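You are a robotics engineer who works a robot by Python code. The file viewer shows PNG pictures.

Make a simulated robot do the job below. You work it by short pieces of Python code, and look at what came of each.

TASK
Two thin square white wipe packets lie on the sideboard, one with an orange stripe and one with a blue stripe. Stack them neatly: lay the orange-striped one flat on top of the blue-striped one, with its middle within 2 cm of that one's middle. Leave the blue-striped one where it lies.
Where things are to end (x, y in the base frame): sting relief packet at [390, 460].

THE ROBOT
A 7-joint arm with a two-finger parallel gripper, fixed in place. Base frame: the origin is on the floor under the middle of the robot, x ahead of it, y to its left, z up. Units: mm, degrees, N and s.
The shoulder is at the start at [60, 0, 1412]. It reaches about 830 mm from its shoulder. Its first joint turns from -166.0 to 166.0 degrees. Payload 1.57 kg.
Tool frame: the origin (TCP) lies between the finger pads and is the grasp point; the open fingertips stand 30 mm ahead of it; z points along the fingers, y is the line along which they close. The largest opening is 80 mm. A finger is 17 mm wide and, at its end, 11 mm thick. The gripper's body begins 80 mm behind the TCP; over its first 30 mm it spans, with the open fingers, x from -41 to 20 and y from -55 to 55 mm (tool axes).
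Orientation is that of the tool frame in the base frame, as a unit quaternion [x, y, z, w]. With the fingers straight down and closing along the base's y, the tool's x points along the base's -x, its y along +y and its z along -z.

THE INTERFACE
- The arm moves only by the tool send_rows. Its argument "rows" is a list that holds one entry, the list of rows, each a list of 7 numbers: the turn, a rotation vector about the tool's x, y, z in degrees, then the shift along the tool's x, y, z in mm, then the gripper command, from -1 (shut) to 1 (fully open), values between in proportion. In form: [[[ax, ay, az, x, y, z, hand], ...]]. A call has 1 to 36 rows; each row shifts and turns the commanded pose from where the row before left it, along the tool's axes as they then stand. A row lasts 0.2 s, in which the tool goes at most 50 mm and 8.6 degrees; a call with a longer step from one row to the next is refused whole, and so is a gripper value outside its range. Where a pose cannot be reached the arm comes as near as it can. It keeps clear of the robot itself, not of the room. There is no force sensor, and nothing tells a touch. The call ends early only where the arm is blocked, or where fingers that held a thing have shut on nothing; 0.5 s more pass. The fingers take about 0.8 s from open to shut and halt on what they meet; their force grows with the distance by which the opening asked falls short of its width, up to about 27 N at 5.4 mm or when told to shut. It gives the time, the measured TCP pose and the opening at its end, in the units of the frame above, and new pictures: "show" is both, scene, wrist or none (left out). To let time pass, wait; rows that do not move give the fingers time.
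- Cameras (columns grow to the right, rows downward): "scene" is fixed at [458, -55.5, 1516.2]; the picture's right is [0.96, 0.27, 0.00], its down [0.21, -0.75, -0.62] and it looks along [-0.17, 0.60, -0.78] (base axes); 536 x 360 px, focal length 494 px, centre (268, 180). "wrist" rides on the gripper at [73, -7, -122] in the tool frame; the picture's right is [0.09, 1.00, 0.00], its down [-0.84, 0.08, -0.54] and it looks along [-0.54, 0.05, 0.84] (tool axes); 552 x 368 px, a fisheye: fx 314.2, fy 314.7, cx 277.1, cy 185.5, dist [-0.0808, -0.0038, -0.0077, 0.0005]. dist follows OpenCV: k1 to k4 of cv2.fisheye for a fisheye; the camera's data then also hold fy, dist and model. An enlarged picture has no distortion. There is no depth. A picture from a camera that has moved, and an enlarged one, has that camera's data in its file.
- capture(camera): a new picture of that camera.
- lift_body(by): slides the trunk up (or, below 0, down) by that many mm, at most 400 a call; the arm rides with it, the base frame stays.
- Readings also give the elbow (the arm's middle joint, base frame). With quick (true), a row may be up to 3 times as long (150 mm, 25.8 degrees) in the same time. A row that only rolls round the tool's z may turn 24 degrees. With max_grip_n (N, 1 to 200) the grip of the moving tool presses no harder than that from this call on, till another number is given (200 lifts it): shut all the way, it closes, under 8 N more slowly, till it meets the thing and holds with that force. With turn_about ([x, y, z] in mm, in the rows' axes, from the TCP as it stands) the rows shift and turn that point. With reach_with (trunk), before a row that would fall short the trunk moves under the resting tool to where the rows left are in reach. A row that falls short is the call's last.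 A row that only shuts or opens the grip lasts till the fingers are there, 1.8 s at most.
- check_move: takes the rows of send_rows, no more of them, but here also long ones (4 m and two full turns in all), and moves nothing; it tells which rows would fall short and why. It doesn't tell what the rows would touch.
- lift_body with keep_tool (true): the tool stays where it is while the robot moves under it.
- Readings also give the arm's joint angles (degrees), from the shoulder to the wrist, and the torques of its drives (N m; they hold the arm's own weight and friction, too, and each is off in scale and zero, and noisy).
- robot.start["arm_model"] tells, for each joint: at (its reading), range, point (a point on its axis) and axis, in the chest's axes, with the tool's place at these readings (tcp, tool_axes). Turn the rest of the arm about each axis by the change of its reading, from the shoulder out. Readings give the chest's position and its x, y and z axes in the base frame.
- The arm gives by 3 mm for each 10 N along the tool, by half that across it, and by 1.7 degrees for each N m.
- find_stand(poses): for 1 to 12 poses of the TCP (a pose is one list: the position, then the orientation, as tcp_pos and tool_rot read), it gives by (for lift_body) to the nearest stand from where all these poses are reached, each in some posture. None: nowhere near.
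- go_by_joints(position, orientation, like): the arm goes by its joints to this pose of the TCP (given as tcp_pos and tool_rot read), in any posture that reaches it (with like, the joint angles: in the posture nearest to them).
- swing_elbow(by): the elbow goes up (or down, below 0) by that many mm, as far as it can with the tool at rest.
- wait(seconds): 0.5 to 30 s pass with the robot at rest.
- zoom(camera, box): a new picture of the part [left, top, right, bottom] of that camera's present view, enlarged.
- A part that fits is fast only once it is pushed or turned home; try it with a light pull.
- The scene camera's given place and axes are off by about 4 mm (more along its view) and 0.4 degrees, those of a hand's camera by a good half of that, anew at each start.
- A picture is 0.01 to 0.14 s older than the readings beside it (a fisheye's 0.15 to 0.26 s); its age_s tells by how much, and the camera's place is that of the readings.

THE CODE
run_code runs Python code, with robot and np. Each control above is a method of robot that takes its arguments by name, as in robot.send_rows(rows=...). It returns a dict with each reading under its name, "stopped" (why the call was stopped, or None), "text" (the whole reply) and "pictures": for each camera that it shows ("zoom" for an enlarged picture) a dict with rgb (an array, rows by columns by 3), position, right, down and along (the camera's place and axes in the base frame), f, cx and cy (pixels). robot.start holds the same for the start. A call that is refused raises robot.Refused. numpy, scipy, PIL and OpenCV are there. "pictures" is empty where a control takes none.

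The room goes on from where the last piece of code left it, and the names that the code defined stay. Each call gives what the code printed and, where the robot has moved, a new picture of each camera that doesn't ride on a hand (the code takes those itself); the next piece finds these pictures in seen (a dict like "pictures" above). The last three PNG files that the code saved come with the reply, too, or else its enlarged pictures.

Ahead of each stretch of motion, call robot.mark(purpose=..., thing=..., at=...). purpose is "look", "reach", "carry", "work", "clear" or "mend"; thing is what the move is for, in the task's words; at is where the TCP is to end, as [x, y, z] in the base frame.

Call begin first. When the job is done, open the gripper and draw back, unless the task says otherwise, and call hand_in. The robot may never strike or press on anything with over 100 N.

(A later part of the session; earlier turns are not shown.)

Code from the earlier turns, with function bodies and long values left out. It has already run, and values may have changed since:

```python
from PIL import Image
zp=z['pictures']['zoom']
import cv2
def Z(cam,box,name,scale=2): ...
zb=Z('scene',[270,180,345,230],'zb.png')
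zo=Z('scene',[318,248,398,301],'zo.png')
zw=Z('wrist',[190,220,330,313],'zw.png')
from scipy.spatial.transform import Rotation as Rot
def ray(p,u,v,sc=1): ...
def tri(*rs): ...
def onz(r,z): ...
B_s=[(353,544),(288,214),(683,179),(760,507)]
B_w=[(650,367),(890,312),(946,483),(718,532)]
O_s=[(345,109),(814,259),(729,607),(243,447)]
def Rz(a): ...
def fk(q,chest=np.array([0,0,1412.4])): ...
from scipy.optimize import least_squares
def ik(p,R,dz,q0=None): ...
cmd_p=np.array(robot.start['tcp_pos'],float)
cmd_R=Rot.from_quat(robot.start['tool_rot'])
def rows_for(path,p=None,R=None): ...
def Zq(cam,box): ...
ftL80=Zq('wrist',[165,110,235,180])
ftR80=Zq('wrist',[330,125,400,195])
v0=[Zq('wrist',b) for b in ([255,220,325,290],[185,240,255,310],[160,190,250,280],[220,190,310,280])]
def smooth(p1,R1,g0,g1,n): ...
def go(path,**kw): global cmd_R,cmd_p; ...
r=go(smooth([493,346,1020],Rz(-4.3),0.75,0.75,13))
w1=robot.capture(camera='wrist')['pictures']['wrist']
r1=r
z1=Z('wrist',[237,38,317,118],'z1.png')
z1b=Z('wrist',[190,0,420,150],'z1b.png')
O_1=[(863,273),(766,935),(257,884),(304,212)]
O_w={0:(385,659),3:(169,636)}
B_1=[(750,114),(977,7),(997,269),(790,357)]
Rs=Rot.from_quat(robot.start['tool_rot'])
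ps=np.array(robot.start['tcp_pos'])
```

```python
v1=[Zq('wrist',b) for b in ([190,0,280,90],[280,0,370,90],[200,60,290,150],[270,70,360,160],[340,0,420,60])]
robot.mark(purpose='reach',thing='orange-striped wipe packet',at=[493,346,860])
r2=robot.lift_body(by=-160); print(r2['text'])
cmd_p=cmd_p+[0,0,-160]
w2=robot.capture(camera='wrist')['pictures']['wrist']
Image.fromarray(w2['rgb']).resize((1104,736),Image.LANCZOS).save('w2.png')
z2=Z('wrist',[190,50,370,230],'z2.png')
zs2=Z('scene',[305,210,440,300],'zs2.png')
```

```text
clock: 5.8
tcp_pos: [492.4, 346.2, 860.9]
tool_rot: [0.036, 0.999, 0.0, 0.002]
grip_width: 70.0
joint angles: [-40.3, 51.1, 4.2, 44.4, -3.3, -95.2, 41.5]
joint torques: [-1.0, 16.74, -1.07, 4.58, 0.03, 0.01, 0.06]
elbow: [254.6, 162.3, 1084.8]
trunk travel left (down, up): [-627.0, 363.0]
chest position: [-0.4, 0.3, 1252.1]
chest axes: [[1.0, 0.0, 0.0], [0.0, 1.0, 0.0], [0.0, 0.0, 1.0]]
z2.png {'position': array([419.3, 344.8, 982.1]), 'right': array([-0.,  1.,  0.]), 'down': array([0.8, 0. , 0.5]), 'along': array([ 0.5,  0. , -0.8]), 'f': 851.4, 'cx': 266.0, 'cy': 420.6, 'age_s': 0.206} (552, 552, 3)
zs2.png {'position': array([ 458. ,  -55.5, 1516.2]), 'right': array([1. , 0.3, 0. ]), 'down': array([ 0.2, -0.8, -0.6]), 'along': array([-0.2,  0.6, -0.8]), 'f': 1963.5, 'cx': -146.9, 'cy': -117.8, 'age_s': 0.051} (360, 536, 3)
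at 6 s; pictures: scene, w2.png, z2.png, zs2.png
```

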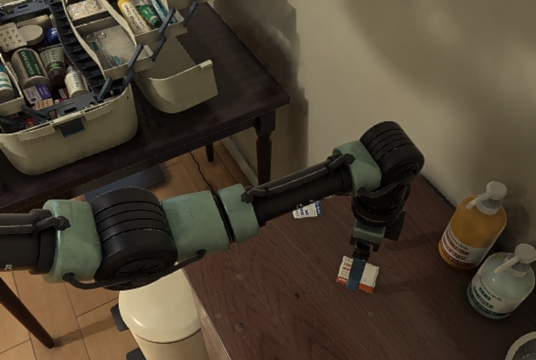

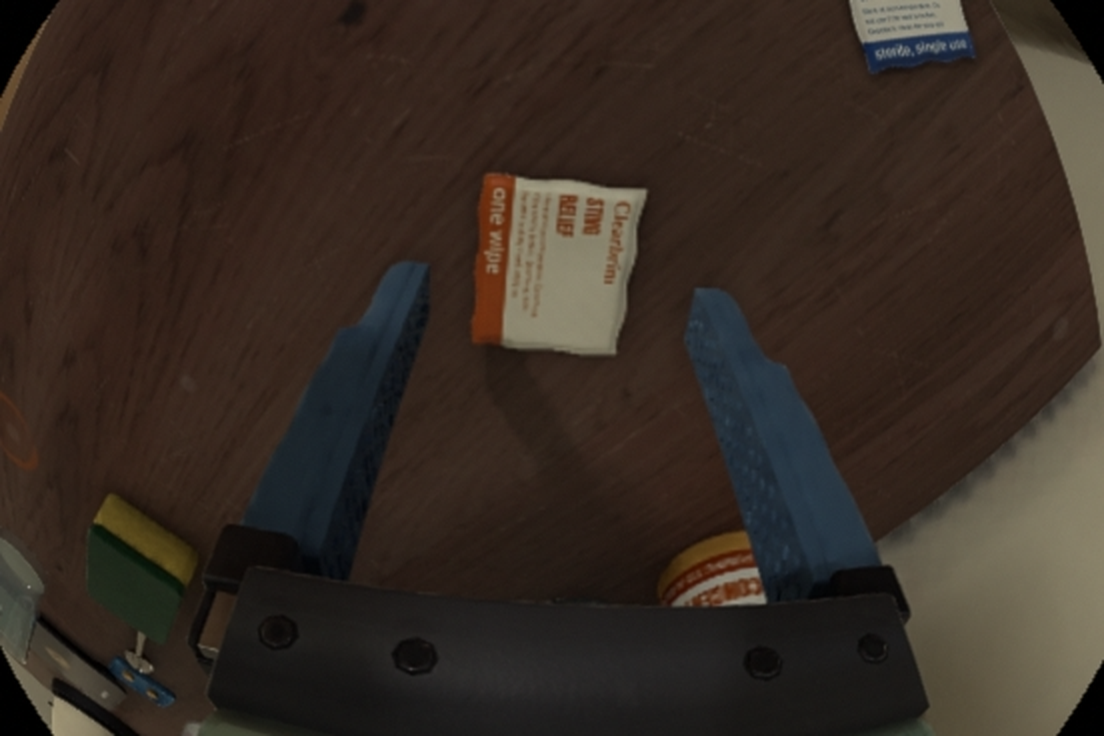

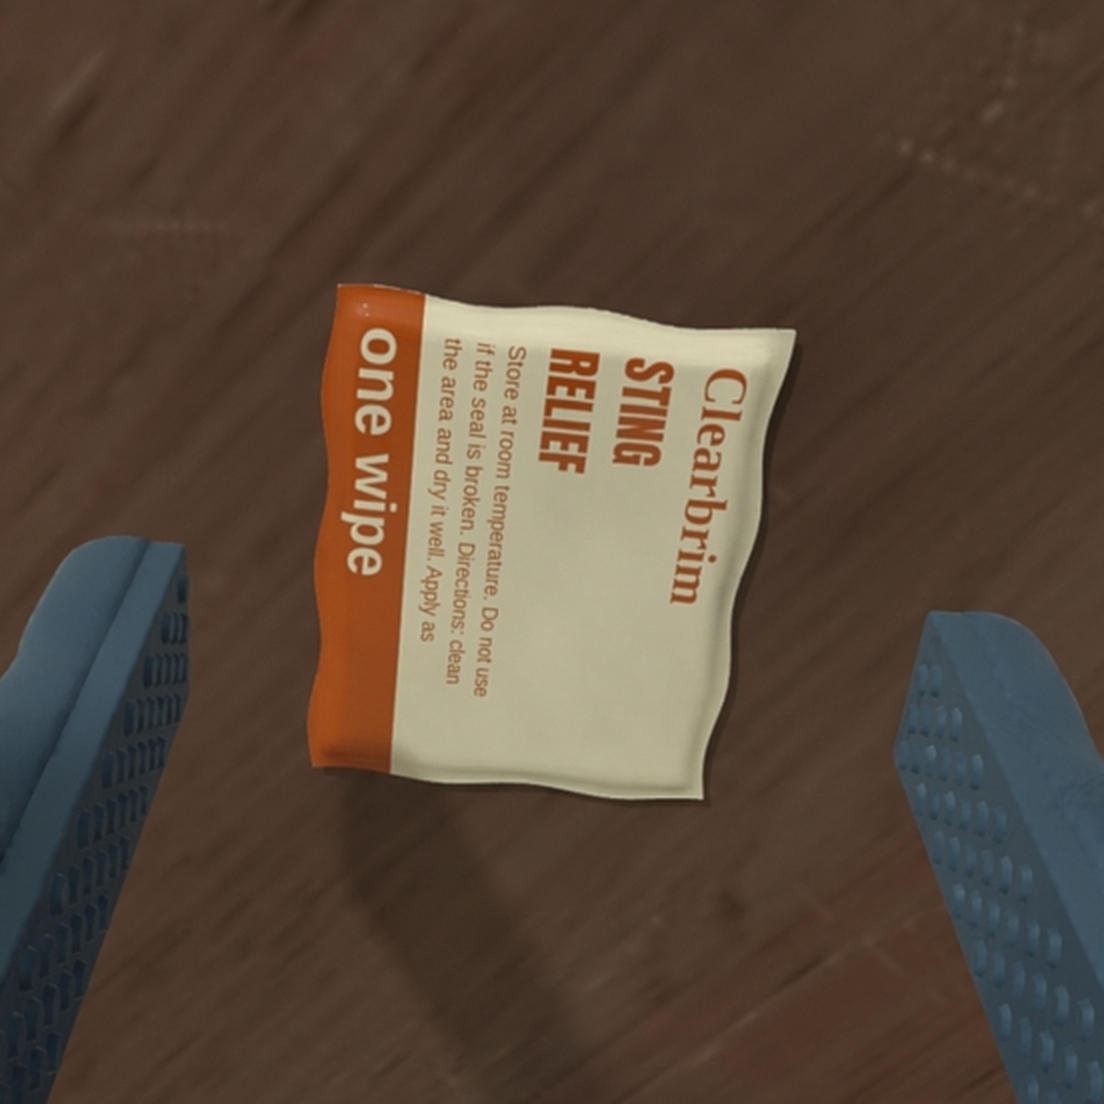

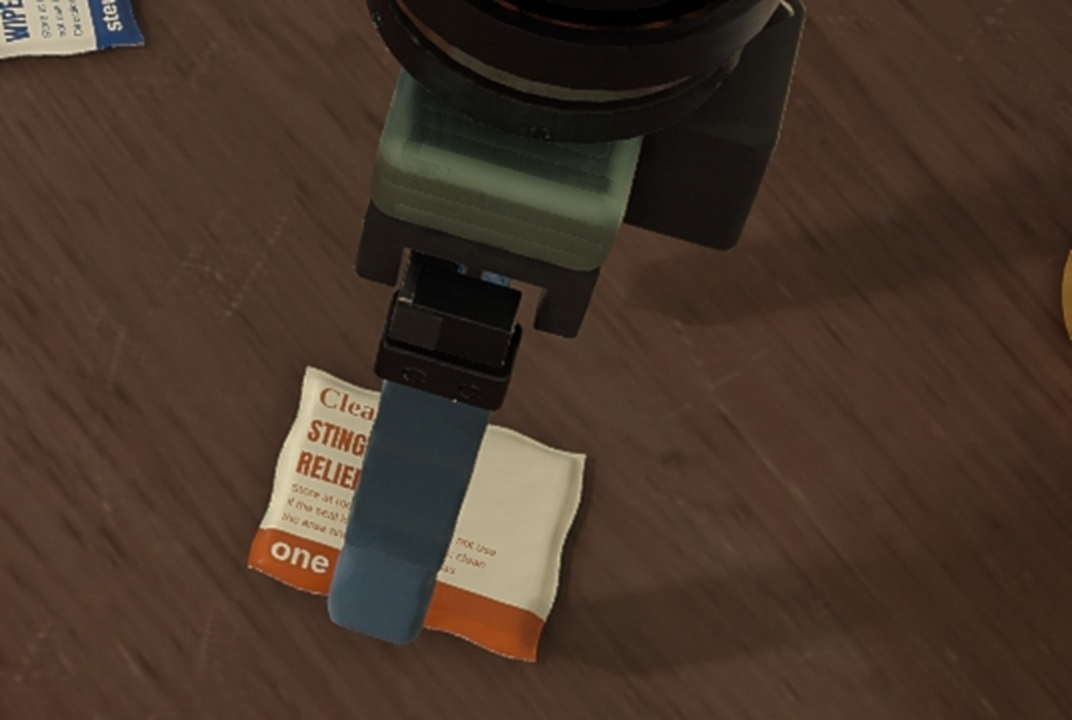

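```python
def proj(p,X):
    d=np.asarray(X,float)-p['position']; z=d@p['along']
    return np.stack([p['cx']+p['f']*(d@p['right'])/z,p['cy']+p['f']*(d@p['down'])/z],-1)
def rect(p,c,h,half,res=0.25):
    g=np.arange(-half,half+1e-6,res); XX,YY=np.meshgrid(g+c[0],g+c[1]); uv=proj(p,np.stack([XX,YY,np.full_like(XX,h)],-1)).astype(np.float32)-0.5
    H,W=p['rgb'].shape[:2]
    if uv.min()<0 or uv[...,0].max()>W-1 or uv[...,1].max()>H-1: return None
    im=cv2.remap(p['rgb'].astype(np.float32).mean(2),uv[...,0],uv[...,1],cv2.INTER_CUBIC)
    return cv2.GaussianBlur(im,(0,0),1.6)-cv2.GaussianBlur(im,(0,0),10)
def match(pa,pb,c,h,half=9,s=7):
    A=rect(pa,c,h,half);B=rect(pb,c,h,half+s)
    if A is None or B is None: return None
    m=cv2.matchTemplate(B,A,cv2.TM_CCOEFF_NORMED); _,sc,_,(x,y)=cv2.minMaxLoc(m)
    return sc,proj(pb,[c[0]+x*.25-s,c[1]+y*.25-s,h])
z2b=Zq('wrist',[160,0,420,130])
obs=[] # point name, view id, picture, uv
O_2=[(796,330),(703,799),(312,766),(338,284)]
for i in range(4):
    obs+=[(f'O{i}','s',zo,np.array(O_s[i])/2),(f'O{i}',1,z1,np.array(O_1[i])/2),(f'O{i}',2,z2,np.array(O_2[i])/2),(f'B{i}','s',zb,np.array(B_s[i])/2),(f'B{i}',0,zw,np.array(B_w[i])/2),(f'B{i}',1,z1b,np.array(B_1[i])/2)]
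    if i in O_w: obs.append((f'O{i}',0,zw,np.array(O_w[i])/2))
for k,uv in enumerate([(150,297),(200,378),(470,390),(570,470),(590,505),(780,415),(255,500),(860,555),(340,410),(400,290)]):
    c=onz(ray(z1b,*uv,2),798); got=[(f'T{k}',1,z1b,np.array(uv)/2)]; scs=[]
    for vid,ps_ in [(0,[zw]+v0),(2,[z2b]),('s',[zp])]:
        ms=[(m[0],m[1],p) for p in ps_ for m in [match(z1b,p,c,798,s=10 if vid=='s' else 4)] if m]
        if ms:
            m=max(ms,key=lambda a:a[0]); scs.append((vid,round(m[0],2)))
            if m[0]>0.7: got.append((f'T{k}',vid,m[2],m[1]))
    print(k,c,scs)
    if len(got)>=3: obs+=got
tool={0:robot.start,1:r1,2:r2}
fobs=[(ftL80,(331,197),1,-1,79.9),(ftL80,(337,380),-1,-1,79.9),(ftR80,(202,185),1,1,79.9),(ftR80,(156,362),-1,1,79.9),(z2,(185/2,544/2),1,-1,70),(z2,(190/2,690/2),-1,-1,70),(z2,(930/2,611/2),1,1,70),(z2,(894/2,757/2),-1,1,70)]
def camR(p): return Rot.from_matrix(np.array([p['right'],p['down'],p['along']]).T)
Rm=Rot.concatenate([Rot.from_quat(tool[i]['tool_rot']).inv()*camR(p) for i,p in [(0,zw),(1,z1),(2,z2)]]).mean(); tm=np.array([73,-7,-122.])
def BA():
    names=sorted({o[0] for o in obs}); X0=np.array([tri(*[ray(o[2],*o[3]) for o in obs if o[0]==n])[0] for n in names]); nv=len(tool)
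    def f(x):
        m=x[:6];s=x[6:12];fx=x[12:14];v=x[14:14+6*nv].reshape(nv,6);X=x[14+6*nv:].reshape(-1,3)
        res=[m[:3]/2.5,m[3:]/.25,s[:3]/4.5,s[3:]/.4,[(fx[0]-8.2)/.5,fx[1]/.2],(v[:,:3]/.5).ravel(),(v[:,3:]/.12).ravel()]
        for n,vid,p,uv in obs:
            if vid=='s': o=p['position']+s[:3]; R=Rot.from_rotvec(s[3:],degrees=True)*camR(p)
            else:
                Rt=camR(p)*Rm.inv(); o=p['position']+Rt.apply(m[:3])+v[vid,:3]; R=Rot.from_rotvec(v[vid,3:],degrees=True)*Rt*Rot.from_rotvec(m[3:],degrees=True)*Rm
            d=R.inv().apply(X[names.index(n)]-o); res.append((np.array([p['cx'],p['cy']])+p['f']*d[:2]/d[2]-uv)/.7)
        for p,uv,a,b,w_ in fobs:
            d=(Rot.from_rotvec(m[3:],degrees=True)*Rm).inv().apply(np.array([a*fx[0],b*(w_/2+fx[1]),30])-tm-m[:3]); res.append((np.array([p['cx'],p['cy']])+p['f']*d[:2]/d[2]-uv)/(p['f']/700))
        return np.concatenate(res)
    sol=least_squares(f,np.r_[np.zeros(12),8.2,0,np.zeros(6*nv),X0.ravel()]); x=sol.x; sd=np.sqrt(np.diag(np.linalg.inv(sol.jac.T@sol.jac)))
    with np.printoptions(precision=2): print('cost',sol.cost,len(sol.fun)-len(x),'mount',x[:6],'scene',x[6:12],x[12:14],x[14:14+6*nv])
    P=dict(zip(names,x[14+6*nv:].reshape(-1,3)))
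    for i,n in enumerate(names): print(n,P[n],sd[14+6*nv:].reshape(-1,3)[i])
    return P,x
P,xs=BA()
Oc=np.mean([P[f'O{i}'] for i in range(4)],0); Bc=np.mean([P[f'B{i}'] for i in range(4)],0); print(Oc,Bc)
```

```text
0 [414.7 284.8 798. ] [(0, 0.99)]
1 [431.5 295.8 798. ] [(0, 0.97), (2, 0.97), ('s', 0.97)]
2 [432.8 364.5 798. ] [(0, 0.98), (2, 0.98), ('s', 0.97)]
3 [450.4 391.9 798. ] [(0, 0.97), (2, 0.97), ('s', 0.96)]
4 [458.6 398.1 798. ] [(0, 0.95), (2, 0.96), ('s', 0.95)]
5 [436.7 444.7 798. ] [(0, 0.94), ('s', 0.93)]
6 [459.2 308.5 798. ] [(0, 0.95), (2, 0.94), ('s', 0.94)]
7 [469.4 473.3 798. ] [(0, 0.94), ('s', 0.94)]
8 [437.8 331.3 798. ] [(0, 0.97), (2, 0.97), ('s', 0.97)]
9 [412.  346.2 798. ] [(0, 0.95), (2, 0.95), ('s', 0.94)]
cost 14.298040955440356 85 mount [ 0.5  -2.13  3.6   0.13  0.03 -0.24] scene [-0.19  3.14 -6.14 -0.24 -0.15 -0.43] [7.96 0.16] [-0.02 -0.17  0.12 -0.04 -0.06 -0.07 -0.1   0.36  0.25  0.11  0.04  0.03
  0.12 -0.23 -0.29 -0.03  0.01  0.01]
B0 [375.9 423.  797.9] [0.7 0.6 1.1]
B1 [356.5 469.3 797.8] [0.7 0.6 1.2]
B2 [403.1 488.  797.8] [0.7 0.6 1.2]
B3 [422.4 441.6 797.9] [0.7 0.6 1.2]
O0 [470.7 371.5 798.3] [0.7 0.6 1.2]
O1 [528.8 366.3 798.4] [0.8 0.6 1.2]
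O2 [525.  318.2 798.7] [0.8 0.6 1.2]
O3 [467.1 323.4 798.6] [0.7 0.6 1.1]
T1 [430.4 294.2 797. ] [0.7 0.6 1.1]
T2 [431.4 362.6 796.4] [0.7 0.6 1.1]
T3 [448.8 389.8 796.3] [0.7 0.6 1.1]
T4 [457.  396.1 796.2] [0.7 0.6 1.2]
T5 [434.9 442.4 796.1] [0.8 0.6 1.2]
T6 [457.9 307.1 796.7] [0.7 0.6 1.2]
T7 [467.4 471.  795.8] [0.8 0.6 1.2]
T8 [436.7 329.5 796.6] [0.7 0.6 1.1]
T9 [410.8 344.3 796.6] [0.7 0.6 1.1]
[497.9 344.8 798.5] [389.5 455.5 797.8]
at 6 s; pictures: 047_zoom.png
```

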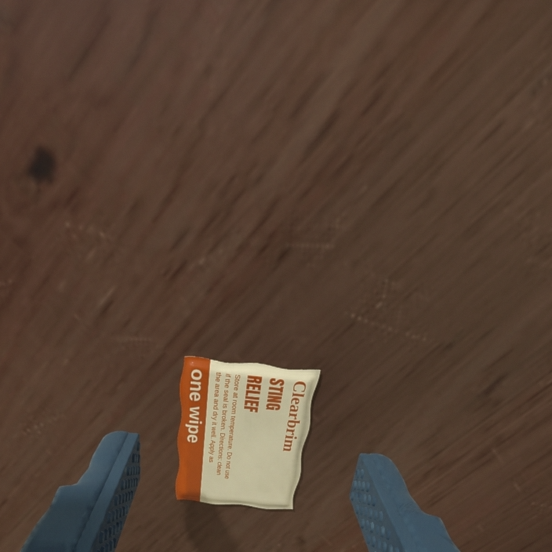

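```python
robot.mark(purpose='reach',thing='orange-striped wipe packet',at=[497.9,344.8,827.2])
r3=go(smooth([497.9,344.6,827.2],Rz(-4.7),0.75,0.55,6))
z3=Z('wrist',[190,70,370,250],'z3.png')
zs3=Z('scene',[318,255,398,308],'zs3.png')
```

```text
clock: 7.3
tcp_pos: [497.6, 344.5, 830.4]
tool_rot: [0.038, 0.999, 0.0, 0.001]
grip_width: 63.0
joint angles: [-39.5, 53.9, 4.2, 33.2, -3.4, -87.0, 41.7]
joint torques: [-1.11, 13.85, -1.04, 4.14, -0.19, 0.28, 0.07]
elbow: [261.8, 163.0, 1100.4]
joints allow a turn about the tool's z of: [140.0, -220.0]
trunk travel left (down, up): [-627.0, 363.0]
chest position: [-0.4, -0.7, 1252.2]
chest axes: [[1.0, 0.0, 0.0008], [0.0, 1.0, 0.0004], [-0.0008, -0.0004, 1.0]]
z3.png {'position': array([424.1, 342.7, 951.5]), 'right': array([-0.,  1., -0.]), 'down': array([0.8, 0. , 0.5]), 'along': array([ 0.5,  0. , -0.8]), 'f': 873.3, 'cx': 266.2, 'cy': 358.4, 'age_s': 0.188} (552, 552, 3)
zs3.png {'position': array([ 458. ,  -55.5, 1516.2]), 'right': array([1. , 0.3, 0. ]), 'down': array([ 0.2, -0.8, -0.6]), 'along': array([-0.2,  0.6, -0.8]), 'f': 3313.5, 'cx': -335.0, 'cy': -500.1, 'age_s': 0.033} (360, 536, 3)
at 7 s; pictures: scene, z3.png, zs3.png
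```

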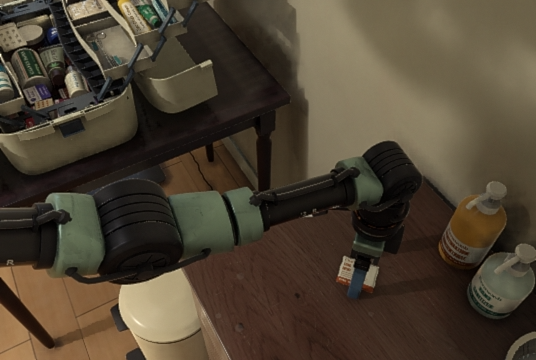

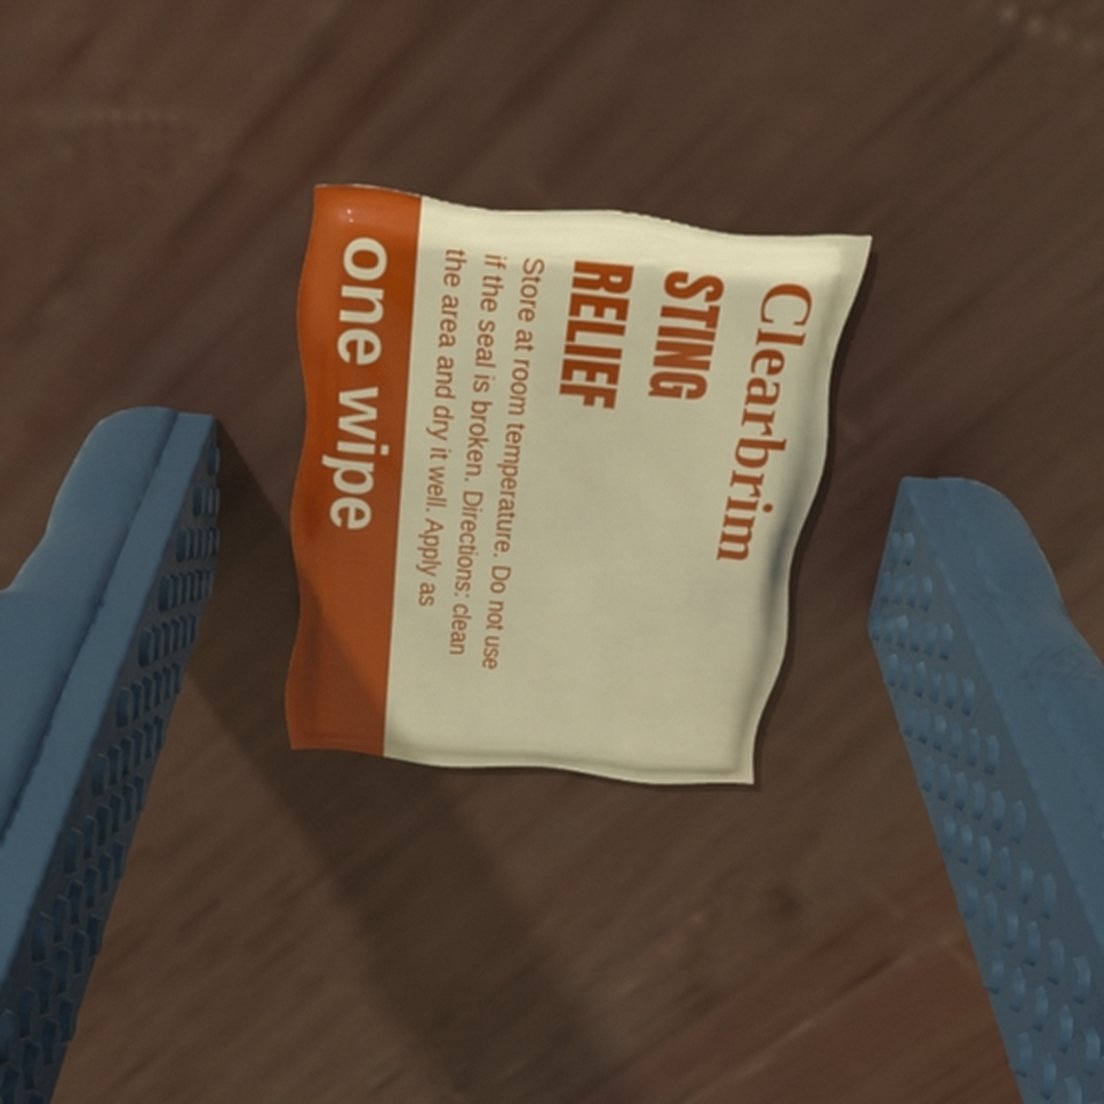

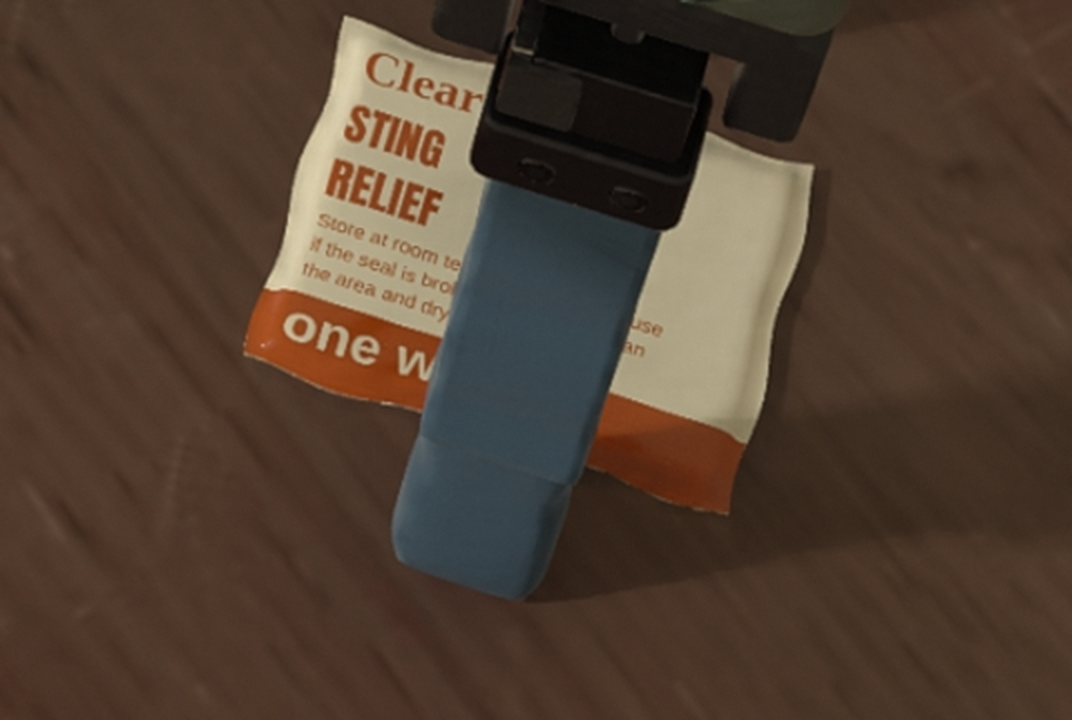

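```python
robot.mark(purpose='reach',thing='orange-striped wipe packet',at=[497.9,344.6,829.4])
r4=go([([497.9,344.6,829.4],cmd_R,0.4),([497.9,344.6,829.4],cmd_R,-1)],max_grip_n=9)
z4=Z('wrist',[190,70,370,250],'z4.png')
zs4=Z('scene',[318,250,398,303],'zs4.png')
```

```text
clock: 11.6
tcp_pos: [499.2, 344.2, 830.9]
tool_rot: [0.039, 0.999, 0.0, 0.0]
grip_width: 2.4
joint angles: [-39.5, 53.9, 4.2, 33.3, -3.4, -87.2, 41.8]
joint torques: [-1.98, 15.21, -1.1, 4.02, 0.35, 0.03, 0.1]
elbow: [261.8, 163.0, 1100.4]
joints allow a turn about the tool's z of: [140.0, -220.0]
trunk travel left (down, up): [-627.0, 363.0]
chest position: [0.1, -0.6, 1252.1]
chest axes: [[1.0, 0.0, 0.0002], [0.0, 1.0, 0.0003], [-0.0002, -0.0003, 1.0]]
z4.png {'position': array([425.7, 343.6, 951.2]), 'right': array([-0.,  1., -0.]), 'down': array([0.8, 0. , 0.5]), 'along': array([ 0.5,  0. , -0.8]), 'f': 873.3, 'cx': 266.2, 'cy': 358.4, 'age_s': 0.204} (552, 552, 3)
zs4.png {'position': array([ 458. ,  -55.5, 1516.2]), 'right': array([1. , 0.3, 0. ]), 'down': array([ 0.2, -0.8, -0.6]), 'along': array([-0.2,  0.6, -0.8]), 'f': 3313.5, 'cx': -335.0, 'cy': -466.6, 'age_s': 0.05} (360, 536, 3)
at 12 s; pictures: scene, z4.png, zs4.png
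```

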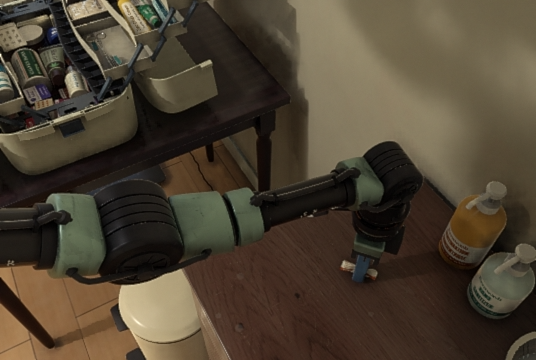

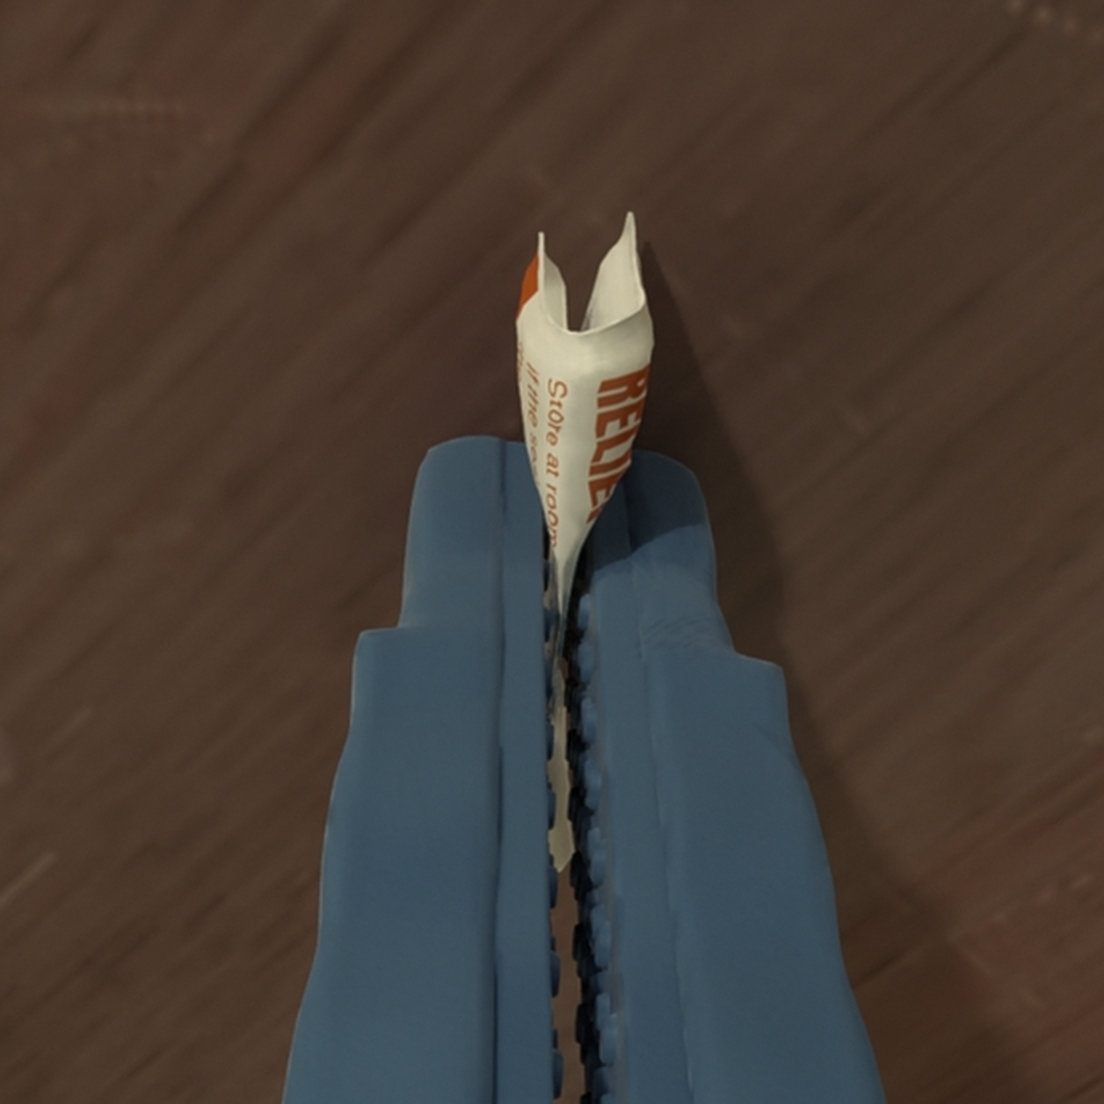

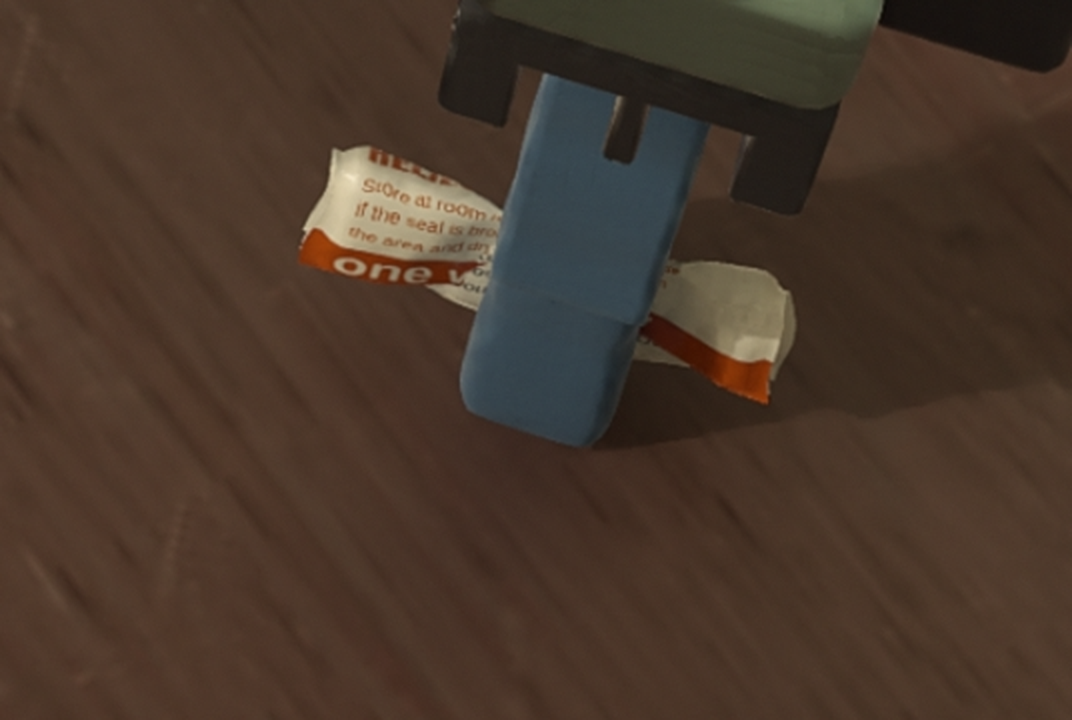

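```python
def bez(c1,c2,p1,R1,g0,g1,n,r0=0.15,r1_=0.85):
    path=[]; rv=(cmd_R.inv()*R1).as_rotvec(); c1,c2,p1=map(lambda a:np.array(a,float),(c1,c2,p1))
    for i in range(1,n+1):
        t=i/n; s=0.5*t+0.5*t*t*(3-2*t); u=np.clip((s-r0)/(r1_-r0),0,1); u=u*u*(3-2*u)
        path.append(((1-s)**3*cmd_p+3*s*(1-s)**2*c1+3*s*s*(1-s)*c2+s**3*p1,cmd_R*Rot.from_rotvec(rv*u),g0+(g1-g0)*t))
    return path
path=bez([497.9,344.6,890],[389.5,455.5,895],[389.5,455.5,848],Rz(22.3),-1,-1,13,0.08,0.92)
print(robot.check_move(rows=[rows_for(path)])['text'])
robot.mark(purpose='carry',thing='orange-striped wipe packet',at=[389.5,455.5,848])
r5=go(path)
z5=Z('wrist',[190,60,370,240],'z5.png')
zs5=Z('scene',[260,165,355,229],'zs5.png')
```

```text
every row is in reach
clock: 14.8
tcp_pos: [388.5, 455.7, 848.7]
tool_rot: [-0.192, 0.981, 0.0, -0.002]
grip_width: 3.2
joint angles: [-53.9, 54.8, -1.0, 35.2, 1.0, -90.0, 32.3]
joint torques: [-1.42, 16.31, -0.71, 5.25, 0.01, -0.09, 0.08]
elbow: [213.6, 211.3, 1105.4]
joints allow a turn about the tool's z of: [150.0, -210.0]
trunk travel left (down, up): [-627.0, 363.0]
chest position: [-0.6, -0.4, 1252.1]
chest axes: [[1.0, 0.0, 0.0], [0.0, 1.0, 0.0], [0.0, 0.0, 1.0]]
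z5.png {'position': array([323.7, 420.9, 970. ]), 'right': array([-0.5,  0.9,  0. ]), 'down': array([0.7, 0.4, 0.5]), 'along': array([ 0.5,  0.3, -0.8]), 'f': 862.8, 'cx': 266.0, 'cy': 389.7, 'age_s': 0.215} (552, 552, 3)
zs5.png {'position': array([ 458. ,  -55.5, 1516.2]), 'right': array([1. , 0.3, 0. ]), 'down': array([ 0.2, -0.8, -0.6]), 'along': array([-0.2,  0.6, -0.8]), 'f': 2781.8, 'cx': 45.8, 'cy': 84.4, 'age_s': 0.027} (360, 536, 3)
at 15 s; pictures: scene, z5.png, zs5.png
```

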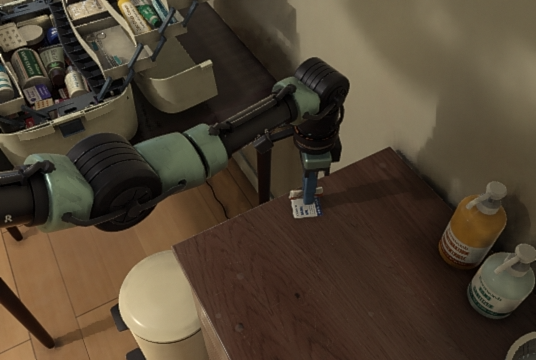

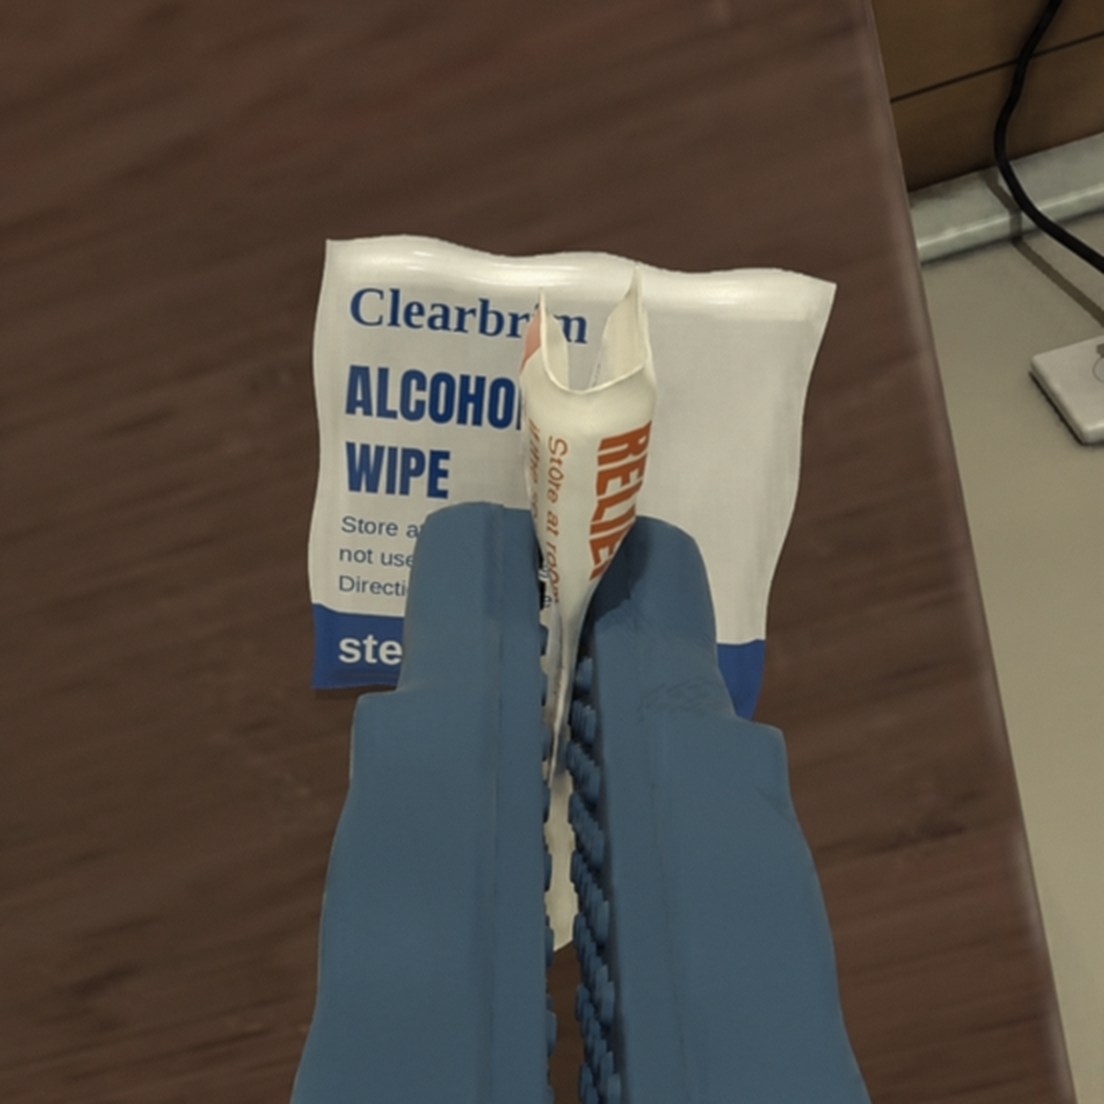

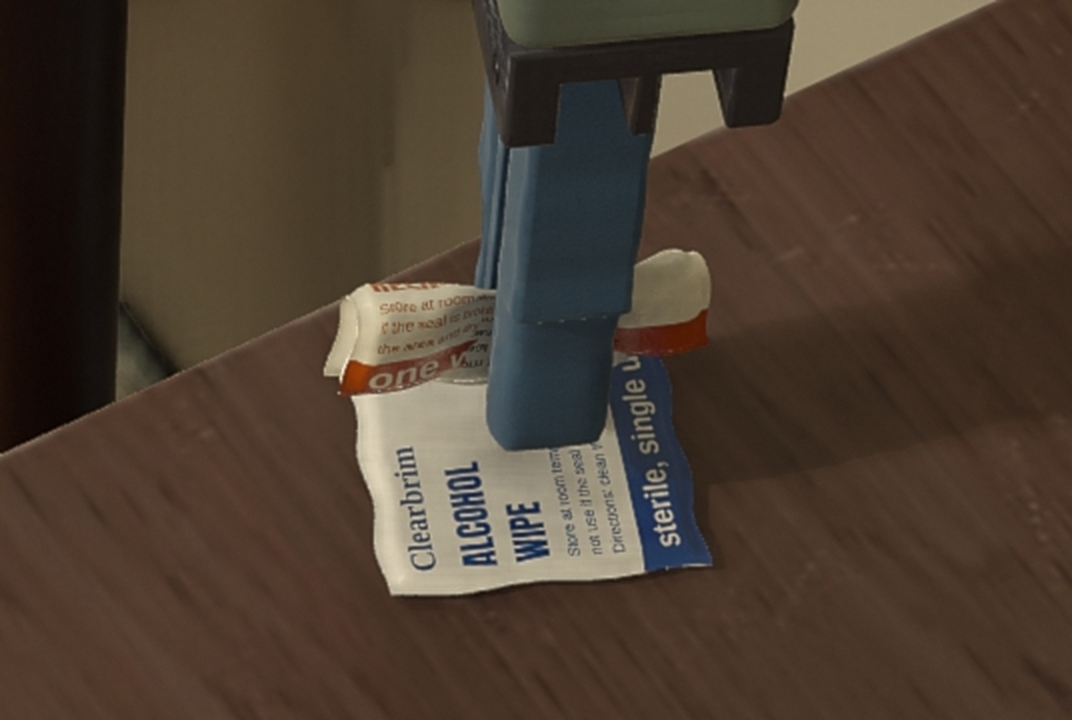

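```python
def wray(p,u,v,sc=2):
    m=xs[:6]; Rt=camR(p)*Rm.inv(); o=p['position']+Rt.apply(m[:3]); R=Rt*Rot.from_rotvec(m[3:],degrees=True)*Rm
    d=R.apply([(u/sc-p['cx'])/p['f'],(v/sc-p['cy'])/p['f'],1]); return o,d/np.linalg.norm(d)
b=[onz(wray(z5,*uv),798) for uv in [(326,239),(837,284),(311,688)]]; bc=(b[1]+b[2])/2; print(b,bc)
assert np.linalg.norm(bc[:2]-Bc[:2])<3
tgt=[(bc[0]+Bc[0])/2,(bc[1]+Bc[1])/2,834.8]
robot.mark(purpose='carry',thing='orange-striped wipe packet',at=[float(x) for x in tgt])
path=smooth(tgt,cmd_R,-1,-1,4)+[(np.array(tgt),cmd_R,w_/40-1) for w_ in (13,17,21,25,29,33)]
r6=go(path)
z6=Z('wrist',[190,60,370,240],'z6.png')
zs6=Z('scene',[260,165,355,229],'zs6.png')
```

```text
[array([374. , 422.7, 798. ]), array([354.7, 468.8, 798. ]), array([420.4, 441.6, 798. ])] [387.5 455.2 798. ]
clock: 17.3
tcp_pos: [388.3, 455.9, 835.2]
tool_rot: [-0.193, 0.981, 0.0, -0.002]
grip_width: 33.4
joint angles: [-53.9, 55.7, -1.1, 30.8, 1.0, -86.5, 32.3]
joint torques: [-1.29, 16.79, -0.68, 4.91, 0.02, -0.03, 0.06]
elbow: [215.3, 211.4, 1108.9]
joints allow a turn about the tool's z of: [140.0, -210.0]
trunk travel left (down, up): [-627.0, 363.0]
chest position: [-0.6, -0.4, 1252.1]
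chest axes: [[1.0, 0.0, 0.0], [0.0, 1.0, 0.0], [0.0, 0.0, 1.0]]
z6.png {'position': array([323.8, 422.3, 956.5]), 'right': array([-0.5,  0.9,  0. ]), 'down': array([0.7, 0.4, 0.5]), 'along': array([ 0.5,  0.3, -0.8]), 'f': 862.8, 'cx': 266.0, 'cy': 389.7, 'age_s': 0.191} (552, 552, 3)
zs6.png {'position': array([ 458. ,  -55.5, 1516.2]), 'right': array([1. , 0.3, 0. ]), 'down': array([ 0.2, -0.8, -0.6]), 'along': array([-0.2,  0.6, -0.8]), 'f': 2781.8, 'cx': 45.8, 'cy': 84.4, 'age_s': 0.036} (360, 536, 3)
at 17 s; pictures: scene, z6.png, zs6.png
```

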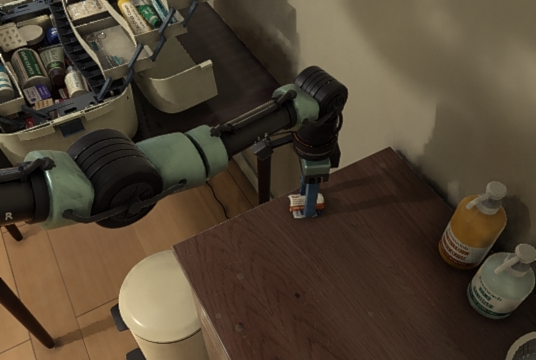

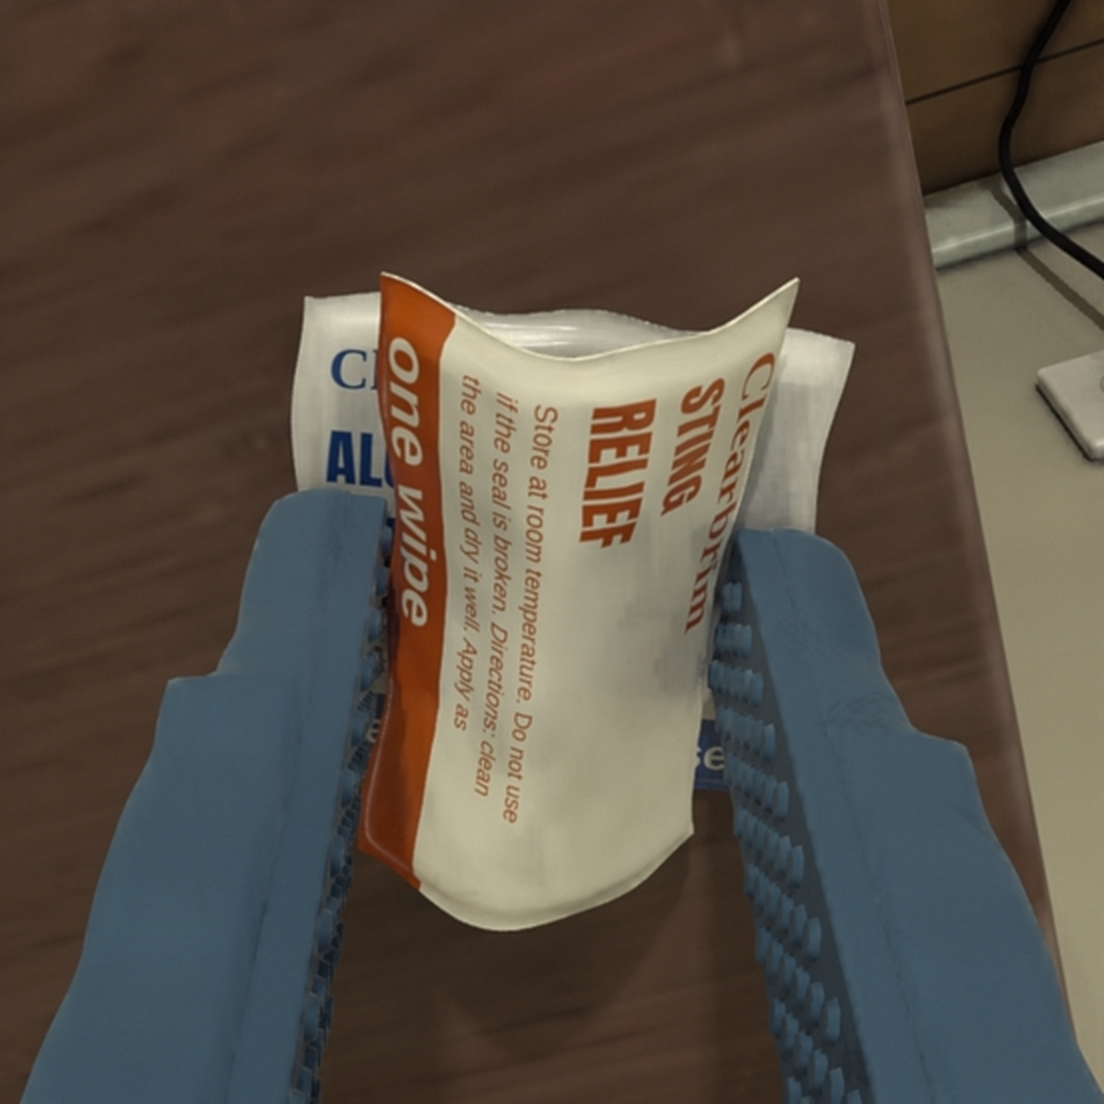

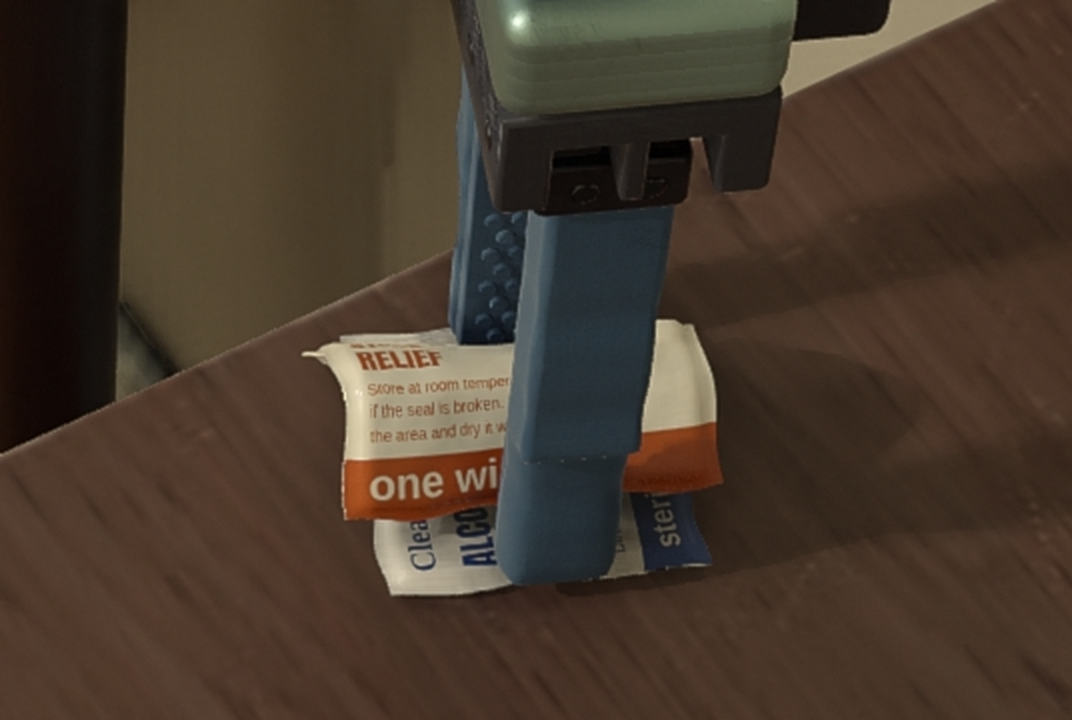

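```python
robot.mark(purpose='clear',thing='orange-striped wipe packet',at=[float(x) for x in tgt])
r7=go([(np.array(tgt),cmd_R,w_/40-1) for w_ in (37,41,44.5,48,52,58,66)])
z7=Z('wrist',[190,60,370,240],'z7.png')
zs7=Z('scene',[260,165,355,229],'zs7.png')
```

```text
clock: 19.3
tcp_pos: [388.3, 455.9, 835.2]
tool_rot: [-0.193, 0.981, 0.0, -0.002]
grip_width: 66.2
joint angles: [-53.9, 55.7, -1.1, 30.8, 1.0, -86.5, 32.3]
joint torques: [-1.3, 16.65, -0.73, 4.89, 0.01, -0.05, 0.07]
elbow: [215.3, 211.4, 1108.9]
joints allow a turn about the tool's z of: [140.0, -210.0]
trunk travel left (down, up): [-627.0, 363.0]
chest position: [-0.6, -0.4, 1252.1]
chest axes: [[1.0, 0.0, 0.0], [0.0, 1.0, 0.0], [0.0, 0.0, 1.0]]
z7.png {'position': array([323.8, 422.3, 956.5]), 'right': array([-0.5,  0.9,  0. ]), 'down': array([0.7, 0.4, 0.5]), 'along': array([ 0.5,  0.3, -0.8]), 'f': 862.8, 'cx': 266.0, 'cy': 389.7, 'age_s': 0.198} (552, 552, 3)
zs7.png {'position': array([ 458. ,  -55.5, 1516.2]), 'right': array([1. , 0.3, 0. ]), 'down': array([ 0.2, -0.8, -0.6]), 'along': array([-0.2,  0.6, -0.8]), 'f': 2781.8, 'cx': 45.8, 'cy': 84.4, 'age_s': 0.043} (360, 536, 3)
at 19 s; pictures: scene, z7.png, zs7.png
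```

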